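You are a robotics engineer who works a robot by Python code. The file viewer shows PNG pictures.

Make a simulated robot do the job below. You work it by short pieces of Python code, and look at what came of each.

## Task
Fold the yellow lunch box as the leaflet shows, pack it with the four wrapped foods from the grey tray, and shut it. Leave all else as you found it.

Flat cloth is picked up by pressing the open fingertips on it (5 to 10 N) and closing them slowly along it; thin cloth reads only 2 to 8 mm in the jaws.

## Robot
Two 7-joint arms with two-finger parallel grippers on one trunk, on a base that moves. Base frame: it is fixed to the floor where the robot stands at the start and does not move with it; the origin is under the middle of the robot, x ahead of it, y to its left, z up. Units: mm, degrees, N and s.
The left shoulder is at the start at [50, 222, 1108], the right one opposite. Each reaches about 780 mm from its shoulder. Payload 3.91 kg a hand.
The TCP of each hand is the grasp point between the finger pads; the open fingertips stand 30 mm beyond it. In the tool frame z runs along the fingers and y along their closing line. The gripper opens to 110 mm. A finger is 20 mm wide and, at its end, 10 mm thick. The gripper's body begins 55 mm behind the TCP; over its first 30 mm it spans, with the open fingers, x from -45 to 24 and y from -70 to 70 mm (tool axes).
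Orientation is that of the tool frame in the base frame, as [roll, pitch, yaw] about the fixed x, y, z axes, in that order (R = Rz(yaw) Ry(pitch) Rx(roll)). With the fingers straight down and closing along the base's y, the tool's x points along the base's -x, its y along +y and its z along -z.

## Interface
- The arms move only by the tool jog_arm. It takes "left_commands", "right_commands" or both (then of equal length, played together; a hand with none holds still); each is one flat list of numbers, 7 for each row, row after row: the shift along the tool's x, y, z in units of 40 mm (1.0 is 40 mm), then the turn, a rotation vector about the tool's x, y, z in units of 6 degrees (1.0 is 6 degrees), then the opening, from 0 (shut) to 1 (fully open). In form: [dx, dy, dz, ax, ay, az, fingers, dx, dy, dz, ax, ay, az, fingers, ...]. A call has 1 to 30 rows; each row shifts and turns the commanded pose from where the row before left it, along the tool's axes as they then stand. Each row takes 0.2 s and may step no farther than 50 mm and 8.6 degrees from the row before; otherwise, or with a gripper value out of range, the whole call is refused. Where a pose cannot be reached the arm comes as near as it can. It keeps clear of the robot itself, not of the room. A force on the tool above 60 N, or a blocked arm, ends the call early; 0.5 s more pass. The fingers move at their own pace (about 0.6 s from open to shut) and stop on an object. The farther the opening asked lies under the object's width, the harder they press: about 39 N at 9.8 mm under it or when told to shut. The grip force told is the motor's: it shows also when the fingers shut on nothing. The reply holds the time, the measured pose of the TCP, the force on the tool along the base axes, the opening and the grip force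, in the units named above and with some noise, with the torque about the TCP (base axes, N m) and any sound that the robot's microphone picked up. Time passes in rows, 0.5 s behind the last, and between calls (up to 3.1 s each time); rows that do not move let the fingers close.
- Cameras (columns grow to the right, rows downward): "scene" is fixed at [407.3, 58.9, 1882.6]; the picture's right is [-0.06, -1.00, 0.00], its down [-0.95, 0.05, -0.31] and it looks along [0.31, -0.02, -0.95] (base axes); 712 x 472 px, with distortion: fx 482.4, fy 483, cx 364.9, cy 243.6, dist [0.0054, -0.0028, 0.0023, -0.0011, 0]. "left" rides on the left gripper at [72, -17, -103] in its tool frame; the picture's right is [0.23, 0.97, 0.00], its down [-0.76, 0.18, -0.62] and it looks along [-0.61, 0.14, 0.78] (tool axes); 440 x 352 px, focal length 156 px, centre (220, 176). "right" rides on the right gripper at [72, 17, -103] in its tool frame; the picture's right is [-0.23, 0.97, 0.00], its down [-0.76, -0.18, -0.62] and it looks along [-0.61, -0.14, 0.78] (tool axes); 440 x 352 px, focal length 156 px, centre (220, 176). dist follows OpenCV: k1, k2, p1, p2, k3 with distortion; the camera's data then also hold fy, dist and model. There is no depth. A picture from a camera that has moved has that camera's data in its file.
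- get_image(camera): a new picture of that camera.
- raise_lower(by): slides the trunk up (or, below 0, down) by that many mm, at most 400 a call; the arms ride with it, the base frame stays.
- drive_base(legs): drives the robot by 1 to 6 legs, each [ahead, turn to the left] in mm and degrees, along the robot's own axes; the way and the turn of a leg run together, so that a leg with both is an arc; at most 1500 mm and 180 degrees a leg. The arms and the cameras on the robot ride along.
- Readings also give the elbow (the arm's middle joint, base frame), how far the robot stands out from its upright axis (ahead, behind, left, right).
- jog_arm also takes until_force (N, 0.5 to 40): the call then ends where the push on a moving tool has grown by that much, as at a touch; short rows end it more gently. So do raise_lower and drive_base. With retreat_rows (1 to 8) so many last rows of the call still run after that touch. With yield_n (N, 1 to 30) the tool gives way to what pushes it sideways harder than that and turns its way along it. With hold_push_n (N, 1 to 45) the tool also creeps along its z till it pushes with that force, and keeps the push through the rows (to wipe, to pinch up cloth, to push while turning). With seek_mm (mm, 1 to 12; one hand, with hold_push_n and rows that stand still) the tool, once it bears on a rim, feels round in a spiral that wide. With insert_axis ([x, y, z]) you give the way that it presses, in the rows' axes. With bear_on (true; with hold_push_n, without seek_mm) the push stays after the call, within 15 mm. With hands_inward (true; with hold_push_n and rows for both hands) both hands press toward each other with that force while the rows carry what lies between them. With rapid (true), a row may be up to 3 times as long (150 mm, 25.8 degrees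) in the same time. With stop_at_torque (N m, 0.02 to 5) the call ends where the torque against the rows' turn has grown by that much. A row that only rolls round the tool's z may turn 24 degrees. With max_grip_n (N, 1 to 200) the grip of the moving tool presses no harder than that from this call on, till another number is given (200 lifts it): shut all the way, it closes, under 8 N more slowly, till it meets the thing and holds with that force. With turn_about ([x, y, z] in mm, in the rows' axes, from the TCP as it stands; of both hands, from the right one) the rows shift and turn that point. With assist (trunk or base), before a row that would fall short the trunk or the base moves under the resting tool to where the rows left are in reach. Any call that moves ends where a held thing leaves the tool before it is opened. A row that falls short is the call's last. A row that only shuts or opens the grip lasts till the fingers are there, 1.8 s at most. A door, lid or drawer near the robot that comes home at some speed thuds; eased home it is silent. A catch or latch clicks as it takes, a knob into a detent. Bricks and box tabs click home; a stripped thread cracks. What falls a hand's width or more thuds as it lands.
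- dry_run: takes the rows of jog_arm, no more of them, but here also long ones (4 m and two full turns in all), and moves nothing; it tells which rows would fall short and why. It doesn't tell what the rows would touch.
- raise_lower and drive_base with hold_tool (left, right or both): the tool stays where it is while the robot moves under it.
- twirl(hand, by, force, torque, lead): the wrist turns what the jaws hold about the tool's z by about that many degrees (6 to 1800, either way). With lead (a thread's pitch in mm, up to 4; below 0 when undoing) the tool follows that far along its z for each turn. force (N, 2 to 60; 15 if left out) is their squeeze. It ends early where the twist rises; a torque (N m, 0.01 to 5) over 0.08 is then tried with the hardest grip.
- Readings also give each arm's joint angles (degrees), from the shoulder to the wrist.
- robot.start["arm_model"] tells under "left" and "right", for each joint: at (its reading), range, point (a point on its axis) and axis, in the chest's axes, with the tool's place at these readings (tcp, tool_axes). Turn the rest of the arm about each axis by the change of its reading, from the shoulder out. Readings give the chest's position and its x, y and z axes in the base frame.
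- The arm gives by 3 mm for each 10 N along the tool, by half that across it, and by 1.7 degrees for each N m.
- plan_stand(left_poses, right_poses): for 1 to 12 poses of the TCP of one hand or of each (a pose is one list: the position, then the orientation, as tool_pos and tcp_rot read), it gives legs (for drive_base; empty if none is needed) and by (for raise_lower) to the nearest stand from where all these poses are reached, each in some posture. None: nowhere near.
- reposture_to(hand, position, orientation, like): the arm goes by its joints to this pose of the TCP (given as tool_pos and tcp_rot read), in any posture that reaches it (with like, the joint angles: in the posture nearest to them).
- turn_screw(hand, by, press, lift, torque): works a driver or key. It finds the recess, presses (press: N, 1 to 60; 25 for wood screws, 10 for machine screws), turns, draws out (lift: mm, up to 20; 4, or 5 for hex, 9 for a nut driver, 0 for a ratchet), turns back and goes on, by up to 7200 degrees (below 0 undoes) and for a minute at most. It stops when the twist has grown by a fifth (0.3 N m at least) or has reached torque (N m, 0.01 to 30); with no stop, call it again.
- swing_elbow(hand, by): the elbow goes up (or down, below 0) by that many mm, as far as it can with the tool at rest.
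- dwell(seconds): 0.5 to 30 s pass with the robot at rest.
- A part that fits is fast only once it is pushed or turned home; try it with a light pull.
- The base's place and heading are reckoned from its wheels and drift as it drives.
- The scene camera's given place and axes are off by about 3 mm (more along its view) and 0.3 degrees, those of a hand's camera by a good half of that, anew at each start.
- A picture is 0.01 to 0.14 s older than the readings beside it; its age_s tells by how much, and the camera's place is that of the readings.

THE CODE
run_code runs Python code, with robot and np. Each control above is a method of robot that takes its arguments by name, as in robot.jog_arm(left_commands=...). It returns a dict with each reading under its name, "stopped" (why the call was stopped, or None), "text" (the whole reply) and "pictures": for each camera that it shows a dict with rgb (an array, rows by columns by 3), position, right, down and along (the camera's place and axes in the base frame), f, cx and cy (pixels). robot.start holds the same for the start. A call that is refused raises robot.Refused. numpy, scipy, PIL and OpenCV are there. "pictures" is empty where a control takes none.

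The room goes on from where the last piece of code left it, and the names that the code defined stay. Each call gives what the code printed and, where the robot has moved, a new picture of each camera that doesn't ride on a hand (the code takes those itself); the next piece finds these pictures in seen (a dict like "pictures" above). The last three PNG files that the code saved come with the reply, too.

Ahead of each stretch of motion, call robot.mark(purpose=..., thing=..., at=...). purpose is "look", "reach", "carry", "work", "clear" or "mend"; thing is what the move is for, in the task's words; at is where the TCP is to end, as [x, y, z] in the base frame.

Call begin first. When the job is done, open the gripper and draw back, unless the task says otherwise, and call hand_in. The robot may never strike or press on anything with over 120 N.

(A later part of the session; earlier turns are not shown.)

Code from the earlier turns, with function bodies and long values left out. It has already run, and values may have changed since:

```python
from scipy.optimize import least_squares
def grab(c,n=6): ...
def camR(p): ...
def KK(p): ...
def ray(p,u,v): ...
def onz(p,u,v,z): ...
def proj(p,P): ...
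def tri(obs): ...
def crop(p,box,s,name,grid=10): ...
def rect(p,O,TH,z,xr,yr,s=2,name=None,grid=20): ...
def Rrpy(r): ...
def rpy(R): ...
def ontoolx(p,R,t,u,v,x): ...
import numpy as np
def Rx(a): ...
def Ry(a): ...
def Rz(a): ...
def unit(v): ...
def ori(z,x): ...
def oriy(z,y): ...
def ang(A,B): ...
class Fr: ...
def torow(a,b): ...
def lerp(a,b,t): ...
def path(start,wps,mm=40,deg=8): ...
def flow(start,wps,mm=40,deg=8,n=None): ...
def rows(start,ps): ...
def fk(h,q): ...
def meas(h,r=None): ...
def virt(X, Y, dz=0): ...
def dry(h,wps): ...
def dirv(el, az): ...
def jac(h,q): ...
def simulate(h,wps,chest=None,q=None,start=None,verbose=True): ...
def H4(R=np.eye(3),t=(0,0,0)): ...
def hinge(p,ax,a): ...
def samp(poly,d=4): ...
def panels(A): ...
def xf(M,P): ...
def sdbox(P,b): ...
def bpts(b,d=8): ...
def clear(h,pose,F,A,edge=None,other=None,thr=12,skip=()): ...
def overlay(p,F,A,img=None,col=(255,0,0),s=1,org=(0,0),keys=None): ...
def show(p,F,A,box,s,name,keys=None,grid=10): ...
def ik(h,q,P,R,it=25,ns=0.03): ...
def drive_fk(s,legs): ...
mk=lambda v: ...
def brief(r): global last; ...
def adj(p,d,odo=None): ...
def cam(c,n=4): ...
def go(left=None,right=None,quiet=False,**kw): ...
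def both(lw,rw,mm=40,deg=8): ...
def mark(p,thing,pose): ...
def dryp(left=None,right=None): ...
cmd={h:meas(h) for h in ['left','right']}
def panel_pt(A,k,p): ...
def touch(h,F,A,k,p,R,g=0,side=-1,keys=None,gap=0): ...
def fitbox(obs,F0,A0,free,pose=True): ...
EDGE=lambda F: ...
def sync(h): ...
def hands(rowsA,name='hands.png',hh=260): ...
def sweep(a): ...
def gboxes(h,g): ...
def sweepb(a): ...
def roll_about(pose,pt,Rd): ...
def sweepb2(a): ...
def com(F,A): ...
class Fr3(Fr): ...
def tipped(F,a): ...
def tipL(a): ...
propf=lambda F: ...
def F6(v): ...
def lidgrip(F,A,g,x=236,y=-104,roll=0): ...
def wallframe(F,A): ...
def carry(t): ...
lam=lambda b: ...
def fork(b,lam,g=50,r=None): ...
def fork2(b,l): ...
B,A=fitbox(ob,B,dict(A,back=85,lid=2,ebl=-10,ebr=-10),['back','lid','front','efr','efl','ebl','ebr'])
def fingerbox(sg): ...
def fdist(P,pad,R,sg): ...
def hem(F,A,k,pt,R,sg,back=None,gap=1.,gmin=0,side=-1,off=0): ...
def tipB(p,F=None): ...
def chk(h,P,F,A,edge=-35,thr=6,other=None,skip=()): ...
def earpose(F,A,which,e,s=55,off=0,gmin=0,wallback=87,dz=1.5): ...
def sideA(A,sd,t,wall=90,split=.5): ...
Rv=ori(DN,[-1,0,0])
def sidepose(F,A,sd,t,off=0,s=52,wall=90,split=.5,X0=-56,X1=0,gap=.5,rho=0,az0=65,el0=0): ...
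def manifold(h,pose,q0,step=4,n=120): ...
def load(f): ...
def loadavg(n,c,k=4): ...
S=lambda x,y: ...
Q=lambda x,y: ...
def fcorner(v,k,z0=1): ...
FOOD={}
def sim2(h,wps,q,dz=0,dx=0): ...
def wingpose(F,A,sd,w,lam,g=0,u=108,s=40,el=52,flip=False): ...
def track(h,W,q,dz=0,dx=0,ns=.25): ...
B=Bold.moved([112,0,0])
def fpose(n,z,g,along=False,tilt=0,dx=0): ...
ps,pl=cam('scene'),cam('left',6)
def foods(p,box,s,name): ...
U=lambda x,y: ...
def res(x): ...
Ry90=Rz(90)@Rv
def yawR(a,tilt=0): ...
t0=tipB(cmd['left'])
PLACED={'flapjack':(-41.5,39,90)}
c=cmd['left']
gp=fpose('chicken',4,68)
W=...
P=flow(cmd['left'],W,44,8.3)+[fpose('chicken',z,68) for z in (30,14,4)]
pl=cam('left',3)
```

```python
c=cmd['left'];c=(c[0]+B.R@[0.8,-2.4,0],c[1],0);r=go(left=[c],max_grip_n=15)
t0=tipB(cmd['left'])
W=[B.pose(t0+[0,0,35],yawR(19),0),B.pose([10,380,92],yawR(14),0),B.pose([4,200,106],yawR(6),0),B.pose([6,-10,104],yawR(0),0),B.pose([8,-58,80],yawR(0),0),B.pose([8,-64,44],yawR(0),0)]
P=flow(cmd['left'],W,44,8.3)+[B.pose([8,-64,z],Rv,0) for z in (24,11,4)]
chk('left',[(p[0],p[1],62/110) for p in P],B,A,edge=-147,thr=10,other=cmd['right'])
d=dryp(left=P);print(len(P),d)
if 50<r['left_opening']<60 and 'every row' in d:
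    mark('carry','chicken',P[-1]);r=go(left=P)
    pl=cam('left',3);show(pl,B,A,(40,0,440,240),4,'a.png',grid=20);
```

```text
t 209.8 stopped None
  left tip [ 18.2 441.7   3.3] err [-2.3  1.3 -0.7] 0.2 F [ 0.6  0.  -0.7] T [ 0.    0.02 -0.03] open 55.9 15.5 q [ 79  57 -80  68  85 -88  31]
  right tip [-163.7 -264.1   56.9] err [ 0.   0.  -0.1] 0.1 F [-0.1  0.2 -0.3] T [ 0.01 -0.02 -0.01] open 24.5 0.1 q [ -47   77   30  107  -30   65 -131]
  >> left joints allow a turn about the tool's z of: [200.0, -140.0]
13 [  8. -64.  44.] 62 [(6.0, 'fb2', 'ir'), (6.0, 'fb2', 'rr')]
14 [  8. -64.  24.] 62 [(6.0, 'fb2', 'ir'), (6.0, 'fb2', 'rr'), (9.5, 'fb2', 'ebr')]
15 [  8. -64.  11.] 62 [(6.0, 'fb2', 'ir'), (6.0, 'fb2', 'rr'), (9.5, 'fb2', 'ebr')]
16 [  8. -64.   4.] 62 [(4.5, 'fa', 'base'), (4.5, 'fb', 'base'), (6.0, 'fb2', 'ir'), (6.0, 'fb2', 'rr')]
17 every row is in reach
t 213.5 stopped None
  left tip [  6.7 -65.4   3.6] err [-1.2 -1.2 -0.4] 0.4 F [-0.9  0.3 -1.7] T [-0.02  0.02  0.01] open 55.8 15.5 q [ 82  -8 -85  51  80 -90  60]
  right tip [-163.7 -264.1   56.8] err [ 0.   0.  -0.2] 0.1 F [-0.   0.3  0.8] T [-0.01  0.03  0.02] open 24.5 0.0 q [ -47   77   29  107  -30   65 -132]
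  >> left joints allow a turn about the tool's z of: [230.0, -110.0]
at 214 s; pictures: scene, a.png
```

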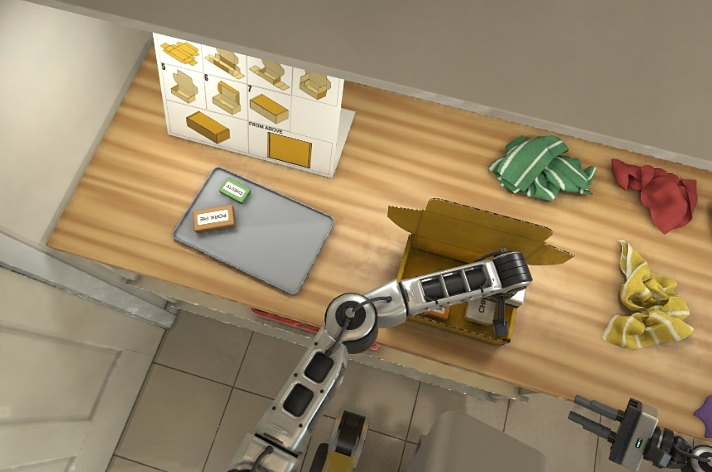

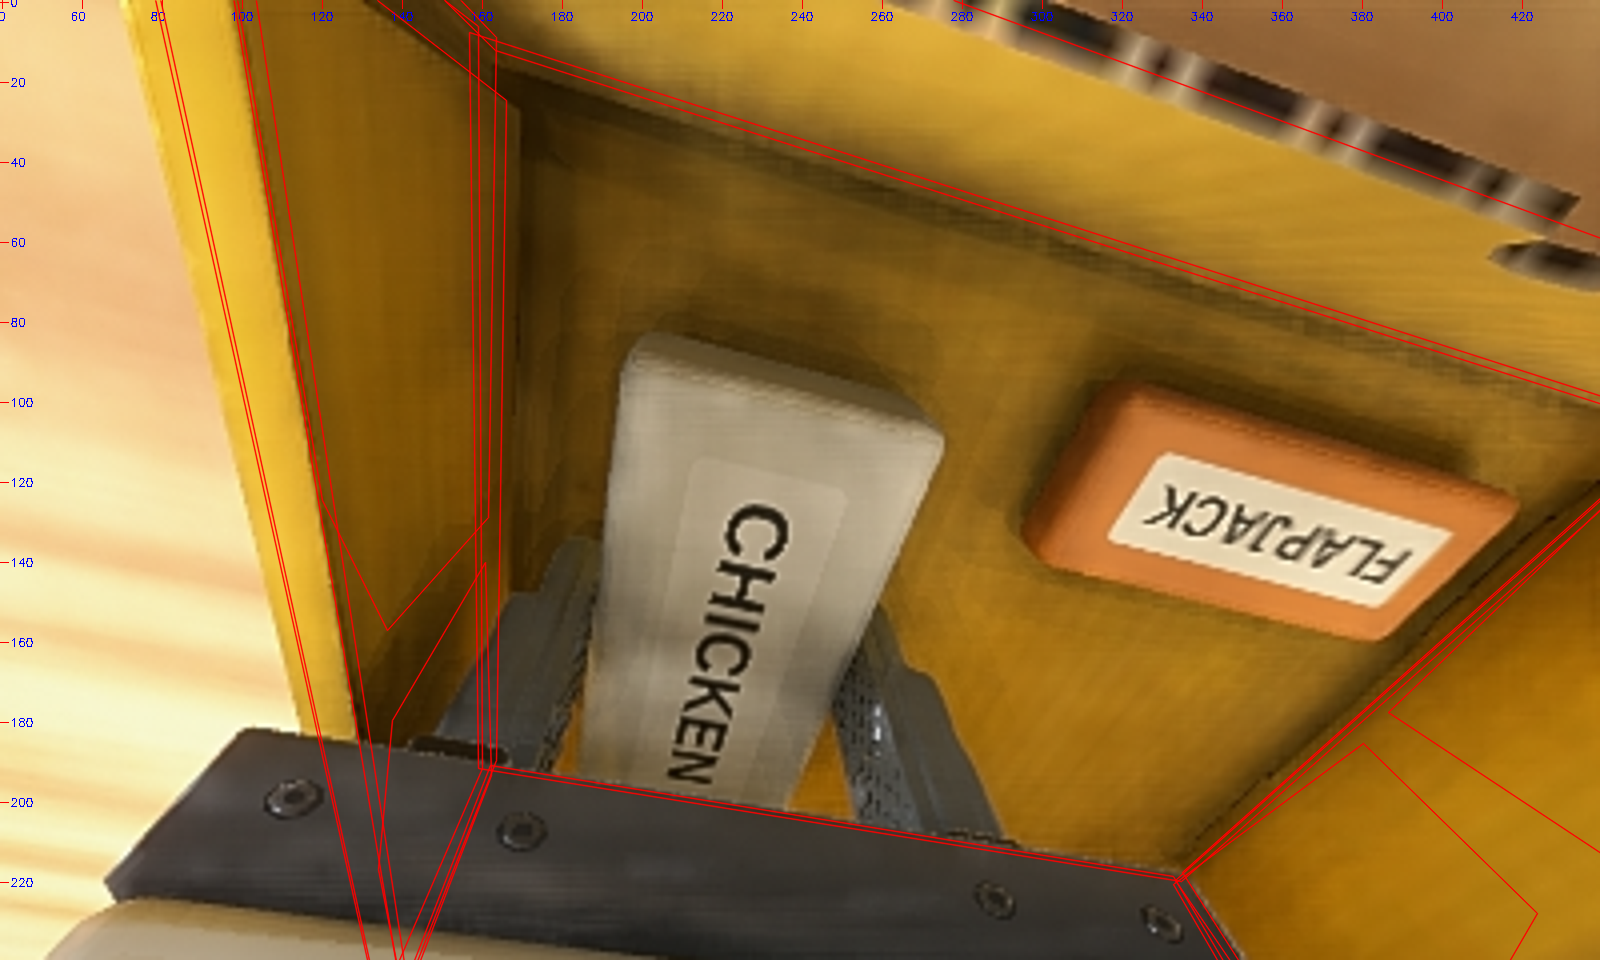

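```python
PLACED['chicken']=(7,-65,0)
c=cmd['left'];c1=(c[0]-[0,0,1.2],c[1],0);c2=(c1[0],c[1],62/110)
gp=fpose('pie',4,103,along=True,tilt=6)
W=[B.pose([8,-63.5,45],Rv,62),B.pose([6,-50,92],Rv,64),B.pose([2,110,104],yawR(6,1),84),B.pose([8,470,95],yawR(22,5),103),fpose('pie',48,103,True,6)]
P=flow(c2,W,46,8.3)+[fpose('pie',z,103,True,6) for z in (28,14,4.5)]
chk('left',P,B,A,edge=-147,thr=5)
d=dryp(left=[c1,c2]+P);print(len(P),d)
if 'every row' in d:
    mark('clear','chicken',W[1]);r=go(left=[c1,c2],quiet=True)
    mark('reach','pork pie',gp);r=go(left=P)
    pl=cam('left',3);foods(pl,(120,40,420,240),5,'a.png');
```

```text
19 every row is in reach
t 218.4 stopped None
  left tip [ 11.1 560.1   2.4] err [-1.8 -0.3 -2.1] 0.4 F [ 0.1  0.7 -0.4] T [0.03 0.   0.02] open 102.8 0.1 q [ 80  63 -81  56  84 -82  20]
  right tip [-163.8 -264.    57. ] err [-0.1  0.1  0. ] 0.1 F [ 0.4 -0.1  0.4] T [-0.02 -0.02 -0.01] open 24.5 0.1 q [ -47   77   30  107  -30   65 -130]
  >> left joints allow a turn about the tool's z of: [190.0, -150.0]
at 218 s; pictures: scene, a.png
```

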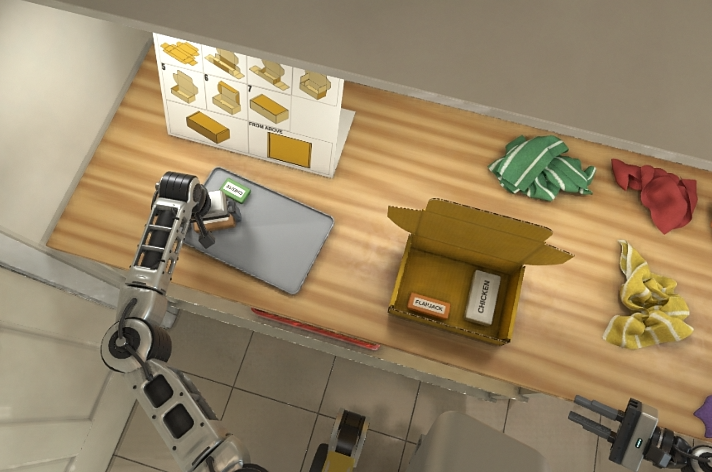

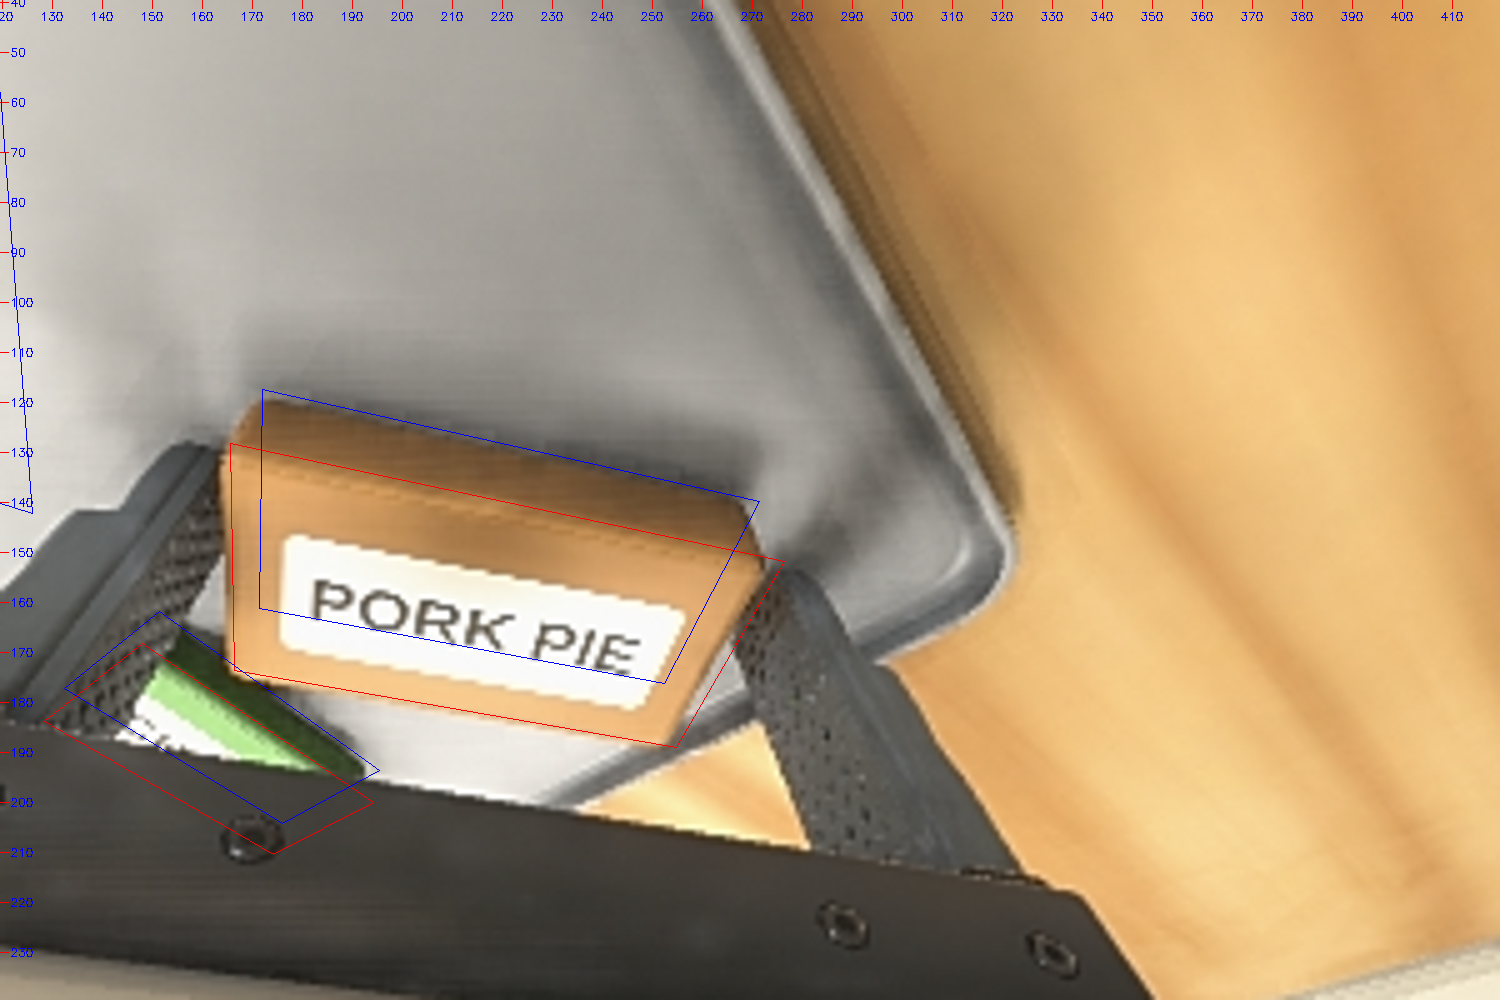

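```python
c=cmd['left'];c=(c[0]+B.R@[0.5,-1,0],c[1],0);r=go(left=[c],max_grip_n=14)
t0=tipB(cmd['left']);R6=yawR(0,6)
W=[B.pose(t0+[0,0,35],yawR(26,6),0),B.pose([8,490,92],yawR(21,6),0),B.pose([4,260,106],yawR(9,6),0),B.pose([4,84,104],yawR(1,6),0),B.pose([4,41,80],R6,0),B.pose([4,38,44],R6,0)]
P=flow(cmd['left'],W,44,8.3)+[B.pose([4,38,z],R6,0) for z in (24,11,3.6)]
chk('left',[(p[0],p[1],97/110) for p in P],B,A,edge=-147,thr=10,other=cmd['right'])
d=dryp(left=P);print(len(P),d)
if 84<r['left_opening']<95 and 'every row' in d:
    mark('carry','pork pie',P[-1]);r=go(left=P)
    pl=cam('left',3);show(pl,B,A,(40,0,440,240),4,'a.png',grid=20);
```

```text
t 219.5 stopped None
  left tip [ 11.4 558.8   1.9] err [-2.  -0.6 -2.5] 0.3 F [-0.5  0.5 -0.8] T [0.02 0.07 0.02] open 89.5 8.0 q [ 79  63 -81  56  84 -82  20]
  right tip [-163.7 -264.1   56.9] err [ 0.   0.  -0.1] 0.1 F [-0.7 -0.2  0.3] T [-0.01 -0.    0.  ] open 24.5 0.0 q [ -47   77   30  107  -30   65 -130]
  >> left joints allow a turn about the tool's z of: [190.0, -150.0]
16 [ 4.  38.   3.6] 97 [(3.3, 'fa', 'base'), (3.3, 'fb', 'base'), (5.1, 'fa', 'table'), (5.1, 'fb', 'table')]
17 every row is in reach
t 223.3 stopped None
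  left tip [ 1.1 39.8  4.3] err [-2.8  1.8  0.8] 0.4 F [-0.4 -0.1 -1.1] T [-0.    0.04 -0.04] open 89.5 12.0 q [ 81  15 -85  81  76 -89  66]
  right tip [-163.6 -264.1   56.8] err [ 0.   0.  -0.2] 0.0 F [ 0.2 -0.   0.4] T [ 0.01 -0.03  0.02] open 24.5 0.0 q [ -46   76   28  107  -31   65 -131]
  >> left joints allow a turn about the tool's z of: [240.0, -110.0]
at 223 s; pictures: scene, a.png
```

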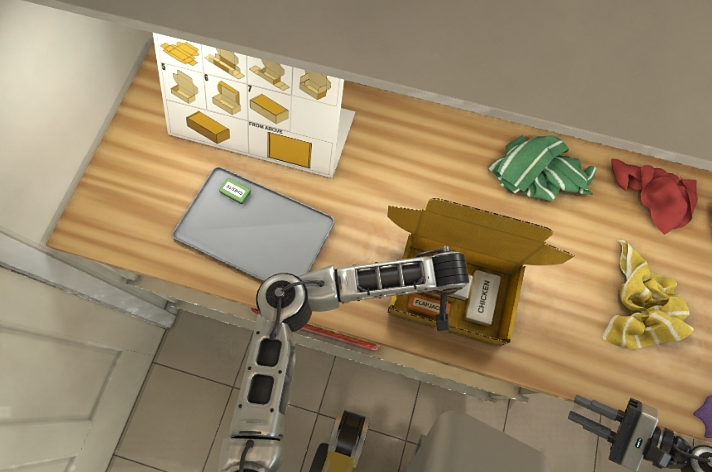

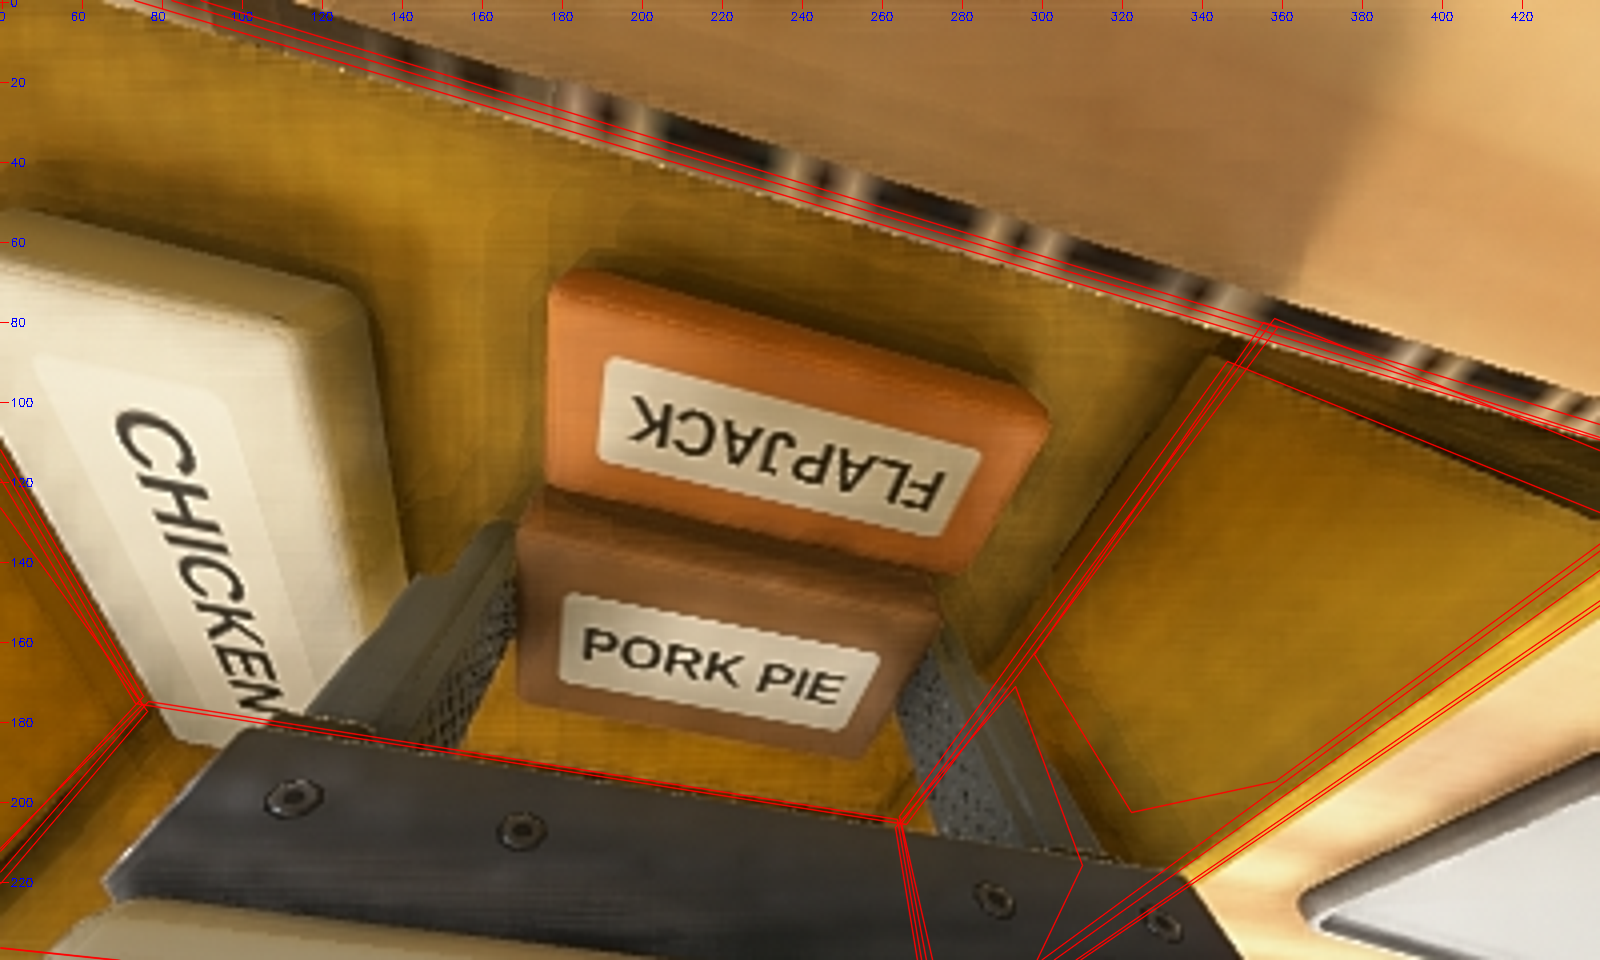

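```python
c=cmd['left'];c1=(c[0]+B.R@[1.5,0,-1.8],c[1],0);c2=(c1[0],c[1],97/110)
TI=16
gp=fpose('cheese',5,80,along=True,tilt=TI)
W=[B.pose([4,38,45],R6,97),B.pose([3,50,92],R6,96),B.pose([0,210,104],yawR(-3,8),88),B.pose([62,470,88],yawR(-10,14),80),fpose('cheese',40,80,True,TI)]
P=flow(c2,W,46,8.3)
chk('left',P,B,A,edge=-147,thr=8)
d=dryp(left=[c1,c2]+P+[gp]);print(len(P),d)
if 'every row' in d:
    mark('clear','pork pie',W[1]);r=go(left=[c1,c2],quiet=True)
    mark('reach','cheese',gp);r=go(left=P)
    pl=cam('left',4);foods(pl,(140,60,340,210),7,'a.png');ps=cam('scene');show(ps,B,A,(360,180,600,370),5,'s.png',grid=20,keys=['base','front','lid'])
```

```text
14 every row is in reach
t 227.2 stopped None
  left tip [ 92.1 542.3  38.7] err [-2.1 -0.7 -1.2] 0.4 F [-0.1  0.3 -0.2] T [ 0.05  0.02 -0.01] open 80.4 0.2 q [ 83  50 -74  34  86 -78 -29]
  right tip [-163.9 -264.    57. ] err [-0.2  0.   0. ] 0.1 F [-0.6 -0.6 -0.8] T [-0.01 -0.   -0.02] open 24.5 0.0 q [ -46   76   28  107  -31   65 -130]
  >> left joints allow a turn about the tool's z of: [140.0, -200.0]
at 227 s; pictures: scene, a.png, s.png
```

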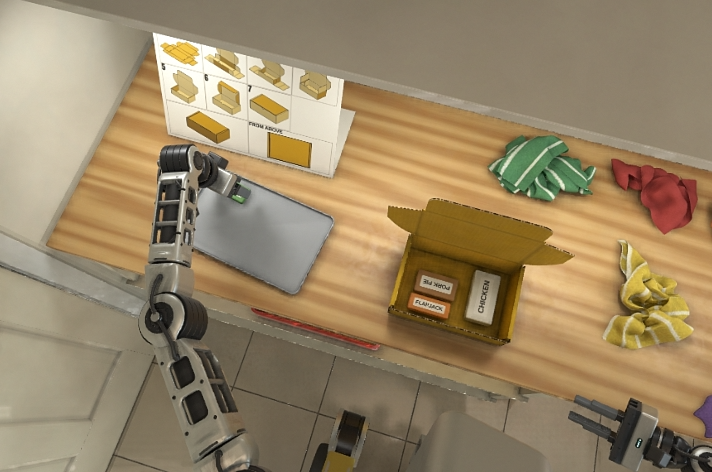

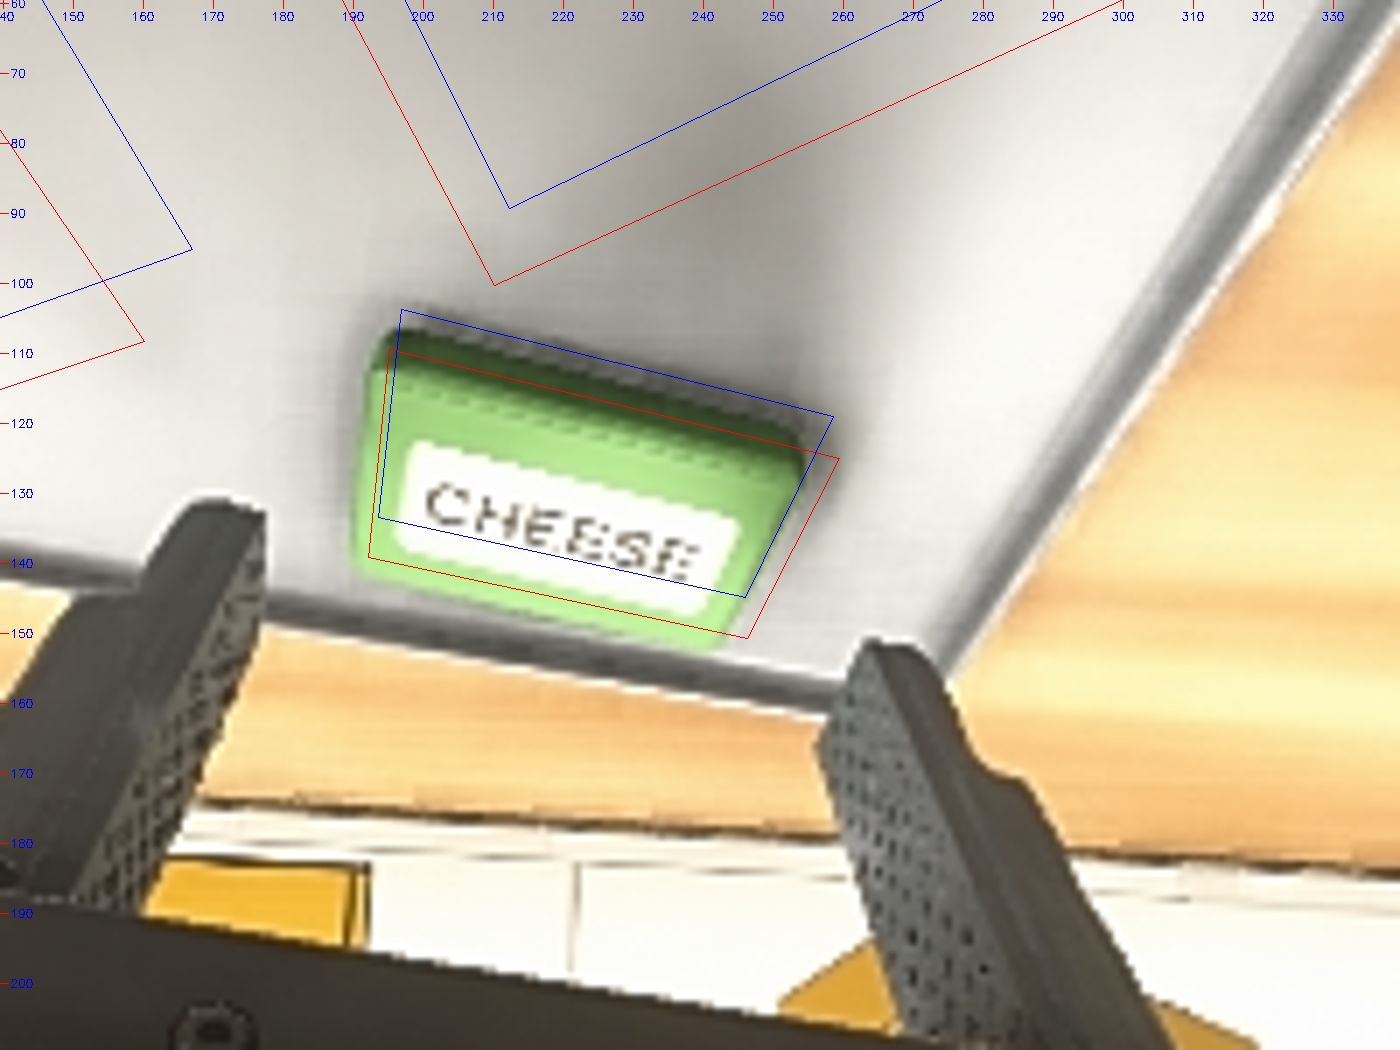

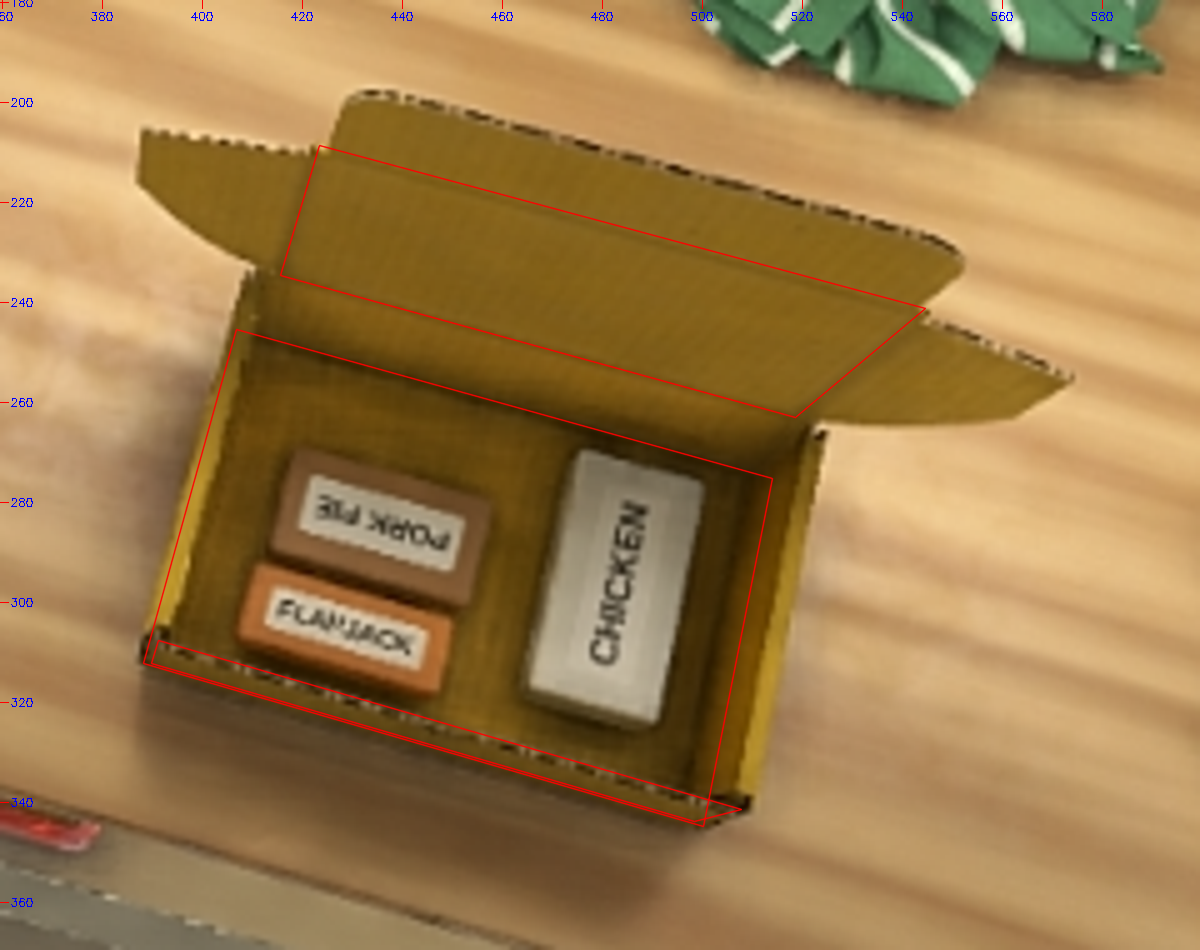

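```python
V=lambda x,y:(x/7+140-.5,y/7+60-.5)
ob=[((-1,1,1),(371,372)),((1,1,1),(809,470)),((-1,-1,1),(346,575)),((1,-1,1),(719,656)),((-1,1,0),(390,324)),((1,1,0),(803,428))]
v=FOOD['cheese'].copy()
s=least_squares(lambda x:np.r_[np.concatenate([proj(pl,fcorner(x,k,x[6]))[0]-V(*uv) for k,uv in ob]),(x[3]-65.5)*.3,(x[4]-38)*.3,(x[6]+.5)*.5],v);print(s.x.round(1),s.fun.round(1))
FOOD['cheese']=s.x
print('pie back edge',[B.l(onz(ps,x/5+360-.5,y/5+180-.5,842.8+19)).round(1) for x,y in((294,447),(493,497))])
sync('left')
P=[fpose('cheese',z,79,True,TI,dx=0) for z in (26,14,4.4)]
r=go(left=P)
pl=cam('left',3);foods(pl,(140,60,340,210),7,'a.png');
```

```text
[141.7 538.3  77.4  64.3  38.9  11.   -0.6] [ 0.  -0.5 -0.1  0.7  0.8  0.1  0.  -0.2 -0.7 -0.1  0.1 -0.1 -0.4  0.3 -0.1]
pie back edge [array([27.5, 85. , 19. ]), array([30.1, -3.6, 19. ])]
t 228.2 stopped None
  left tip [ 97.8 540.5   4.1] err [ 0.2  0.9 -0.3] 0.4 F [0.9 0.5 0.2] T [ 0.   -0.01 -0.02] open 80.5 0.0 q [ 79  47 -72  30  87 -74 -32]
  right tip [-163.7 -264.1   56.9] err [ 0.   0.  -0.1] 0.1 F [ 0.3 -0.2  0. ] T [ 0.03 -0.01  0.  ] open 24.5 0.0 q [ -46   76   28  107  -31   65 -131]
  >> left joints allow a turn about the tool's z of: [140.0, -200.0]
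at 228 s; pictures: scene, a.png
```

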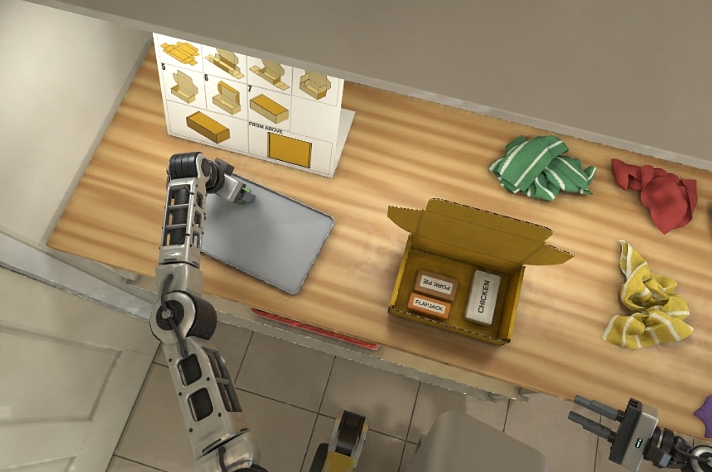

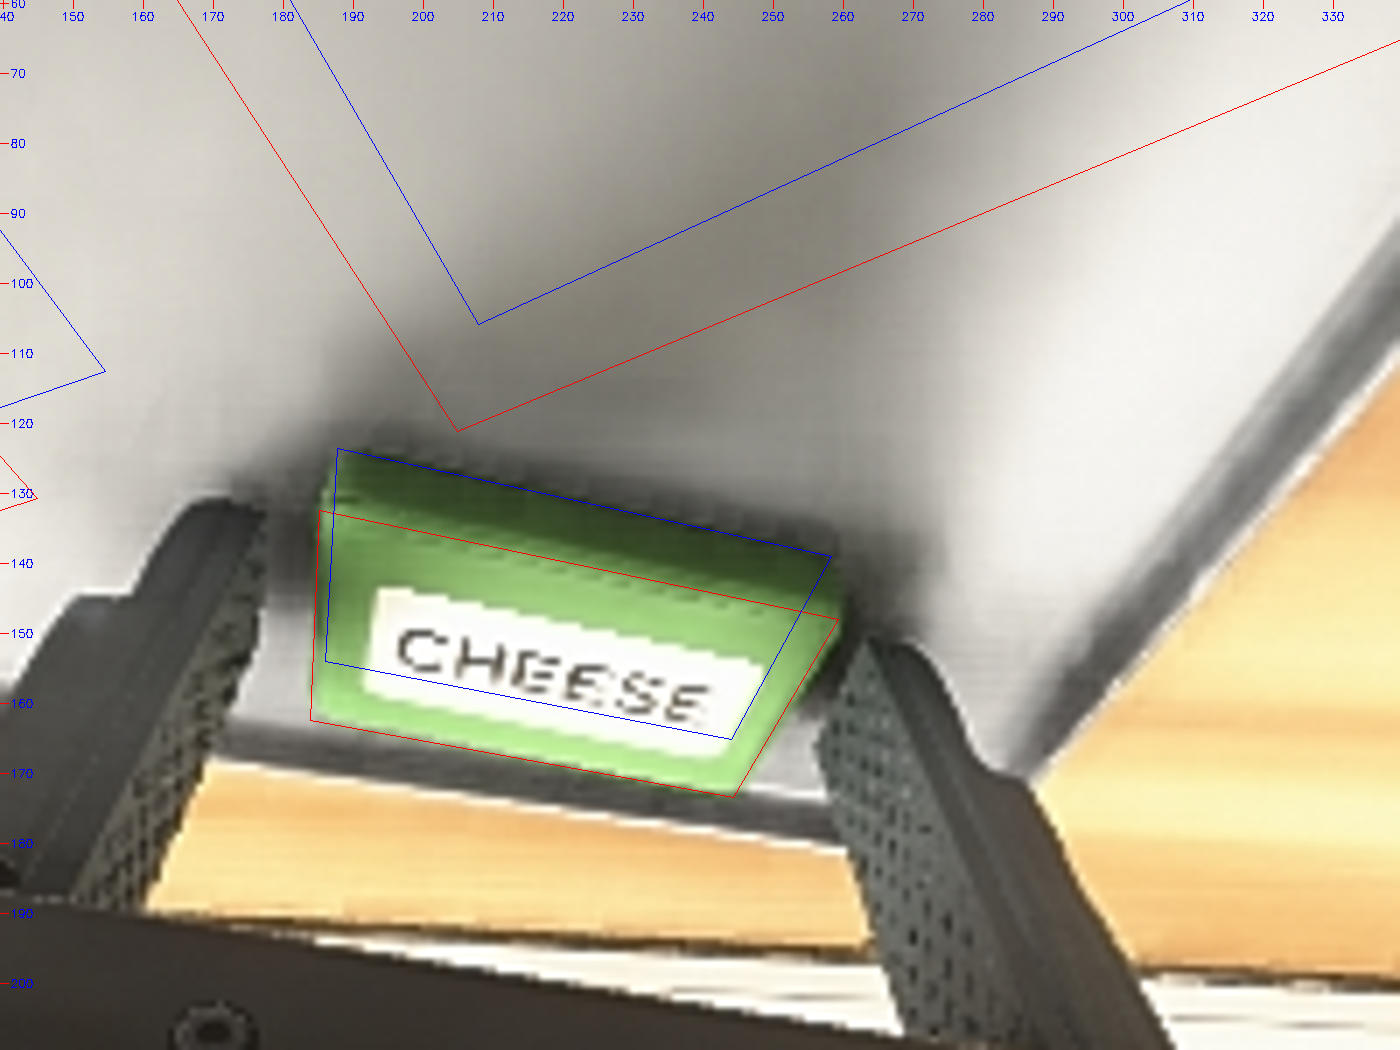

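```python
c=cmd['left'];c=(c[0]+B.R@[0,0,-.7],c[1],0);r=go(left=[c],max_grip_n=12)
t0=tipB(cmd['left']);RT=yawR(0,TI)
W=[B.pose(t0+[-3,0,35],yawR(-12,TI),0),B.pose([70,470,90],yawR(-10,TI),0),B.pose([40,260,106],yawR(-5,TI),0),B.pose([44,84,104],yawR(-1,TI),0),B.pose([52,42,80],RT,0),B.pose([54,40,50],RT,0),B.pose([54,40,30],RT,0)]
P=flow(cmd['left'],W,42,8.3)
chk('left',[(p[0],p[1],74/110) for p in P+[B.pose([54,40,4],RT,0)]],B,A,edge=-147,thr=12,other=cmd['right'])
d=dryp(left=P);print(len(P),d)
if 60<r['left_opening']<70 and 'every row' in d:
    mark('carry','cheese',B.pose([54,40,4],RT,0));r=go(left=P)
    pl=cam('left',3);show(pl,B,A,(40,0,440,240),4,'a.png',grid=20);
```

```text
t 229.7 stopped None
  left tip [ 97.8 540.3   4.2] err [0.3 0.8 0.5] 0.4 F [-0.9  0.8  3.1] T [ 0.06 -0.06 -0.01] open 64.2 10.8 q [ 79  47 -72  28  87 -74 -33]
  right tip [-163.9 -264.3   56.9] err [-0.2 -0.2 -0.1] 0.1 F [-0.4 -0.3 -0.6] T [ 0.04 -0.01  0.  ] open 24.5 0.0 q [ -46   76   28  107  -31   65 -131]
  >> left joints allow a turn about the tool's z of: [140.0, -200.0]
13 [52.6 41.4 70.9] 74 [(8.5, 'lump', 'lid')]
14 [54. 40. 30.] 74 [(8.4, 'lump', 'lid')]
15 [54. 40.  4.] 74 [(1.9, 'fa', 'base'), (1.9, 'fb', 'base'), (3.9, 'fa', 'table'), (3.9, 'fb', 'table')]
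15 every row is in reach
t 233.1 stopped None
  left tip [51.1 41.9 29.7] err [-2.9  1.9 -0.3] 0.5 F [-0.1 -0.  -0.1] T [0.02 0.02 0.01] open 64.5 10.3 q [ 83  14 -84  78  68 -86  64]
  right tip [-163.8 -264.1   57. ] err [-0.1 -0.   0. ] 0.1 F [-0.4 -0.1  0.6] T [-0.02  0.    0.02] open 24.5 0.0 q [ -46   77   29  107  -31   65 -131]
  >> left joints allow a turn about the tool's z of: [240.0, -150.0]
at 233 s; pictures: scene, a.png
```

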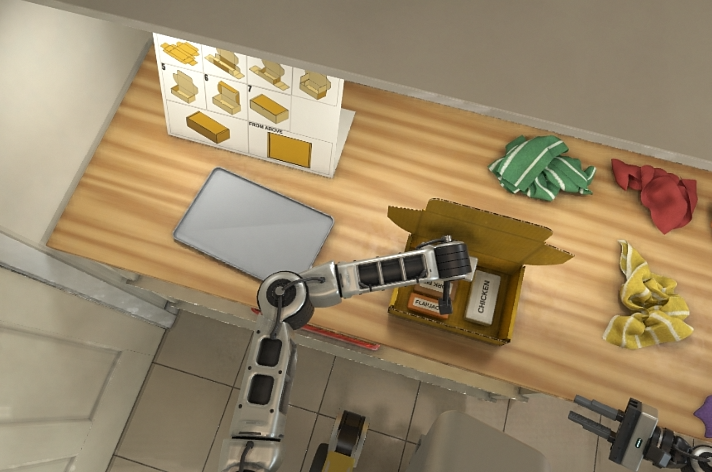

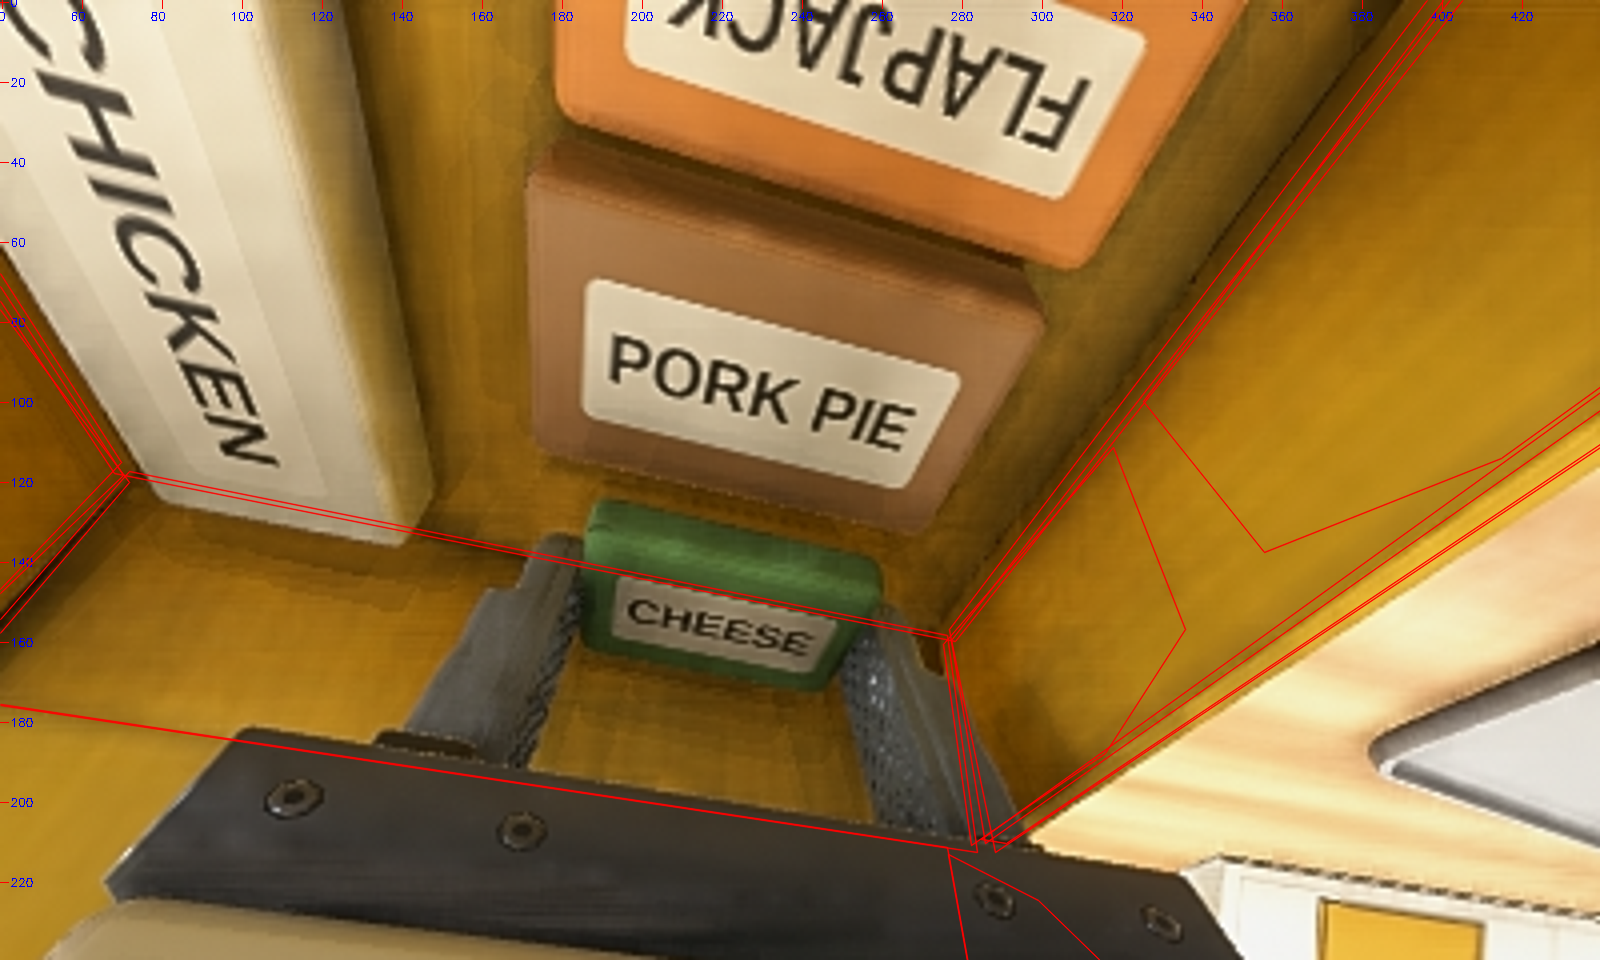

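```python
print('pie back edge',[B.l(onz(pl,x/4+40-.5,y/4-.5,842.8+18)).round(1) for x,y in((545,455),(920,533))])
def tuckpose(F,A,tau,g=0,lam=None,s=36,y=88,el=20,back=None):
    Aa=dict(A,tuck=tau)
    if lam is not None: Aa['lid']=lam
    if back is not None: Aa['back']=back
    M=panels(Aa)['tuck'];R=M[:3,:3]@ori([-np.sin(np.radians(el)),-np.cos(np.radians(el)),0],[1,0,0])
    return F.pose(xf(M,[[306+s,y,-1]])[0],R,g),Aa
for tau in (0,40,80,110,130):
    p,Aa=tuckpose(B,A,tau,2.5,lam=12);print(tau,tipB(p),[x for x in clear('left',p,B,Aa,thr=15) if x[2]!='tuck'][:4])
    p,Aa=tuckpose(B,A,tau,16,lam=12);print('    open',[x for x in clear('left',p,B,Aa,thr=15) if x[2]!='tuck'][:3])
for tr in (45,60):
  for u,s,el in((108,40,52),(100,42,48),(96,42,52),(100,42,42)):
    for sd,h in((1,'left'),(-1,'right')):
        o=[]
        for w,lam,g in((60,6,2.5),(92,6,2.5),(90,49,2.5),(90,49,12)):
            p,Aa=wingpose(B,dict(A,tuck=tr,wl=w,wr=w),sd,w,lam,g,u,s,el,flip=sd>0)
            o.append([x for x in clear(h,p,B,Aa,thr=14) if x[2]!='w'+h[0]][:2])
        print(tr,(u,s,el),h,o)
```

```text
pie back edge [array([31.2, -3.4, 18. ]), array([29.8, 83.6, 18. ])]
0 [ 59.7  88.  260.1] []
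    open []
40 [ 37.9  88.  248.8] []
    open []
80 [ 28.5  88.  226. ] []
    open []
110 [ 32.5  88.  207.8] []
    open []
130 [ 40.1  88.  197.9] [(-4.3, 'body', 'wl'), (8.5, 'lump', 'wl'), (13.4, 'fa', 'lid')]
    open [(-4.3, 'body', 'wl'), (8.5, 'lump', 'wl'), (9.0, 'fa', 'lid')]
45 (108, 40, 52) left [[], [(7.8, 'lump', 'tuck')], [(8.6, 'lump', 'tuck')], [(8.6, 'lump', 'tuck')]]
45 (108, 40, 52) right [[], [], [], []]
45 (100, 42, 48) left [[], [], [], []]
45 (100, 42, 48) right [[], [], [], []]
45 (96, 42, 52) left [[], [], [], []]
45 (96, 42, 52) right [[], [], [], []]
45 (100, 42, 42) left [[], [], [], []]
45 (100, 42, 42) right [[], [], [], []]
60 (108, 40, 52) left [[], [(9.0, 'lump', 'tuck'), (12.0, 'body', 'tuck')], [(9.5, 'lump', 'tuck')], [(9.5, 'lump', 'tuck')]]
60 (108, 40, 52) right [[], [(12.0, 'body', 'tuck')], [], []]
60 (100, 42, 48) left [[], [(7.2, 'lump', 'tuck')], [(7.9, 'lump', 'tuck')], [(7.9, 'lump', 'tuck')]]
60 (100, 42, 48) right [[], [], [], []]
60 (96, 42, 52) left [[], [(0.8, 'lump', 'tuck')], [(1.5, 'lump', 'tuck')], [(1.5, 'lump', 'tuck')]]
60 (96, 42, 52) right [[], [], [], []]
60 (100, 42, 42) left [[], [], [], []]
60 (100, 42, 42) right [[], [], [], []]
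at 233 s; pictures: none, as the robot has not moved
```

```python
P=[B.pose([56.8,39,z],RT,0) for z in (22,12,5.2)]
r=go(left=P)
pl=cam('left',3);show(pl,B,A,(40,0,440,240),4,'a.png',grid=20,keys=['base','back']);
```

```text
t 234.2 stopped None
  left tip [54.8 40.4  5.5] err [-2.   1.4  0.3] 0.5 F [-0.1 -0.   0.1] T [ 0.02 -0.02  0.02] open 64.5 10.5 q [ 82  14 -87  77  68 -82  64]
  right tip [-163.8 -264.    56.9] err [-0.1  0.1 -0.1] 0.1 F [-0.1 -0.7  1.4] T [-0.02 -0.01  0.05] open 24.5 0.2 q [ -46   77   29  107  -31   65 -130]
  >> left joints allow a turn about the tool's z of: [240.0, -150.0]
at 234 s; pictures: scene, a.png
```

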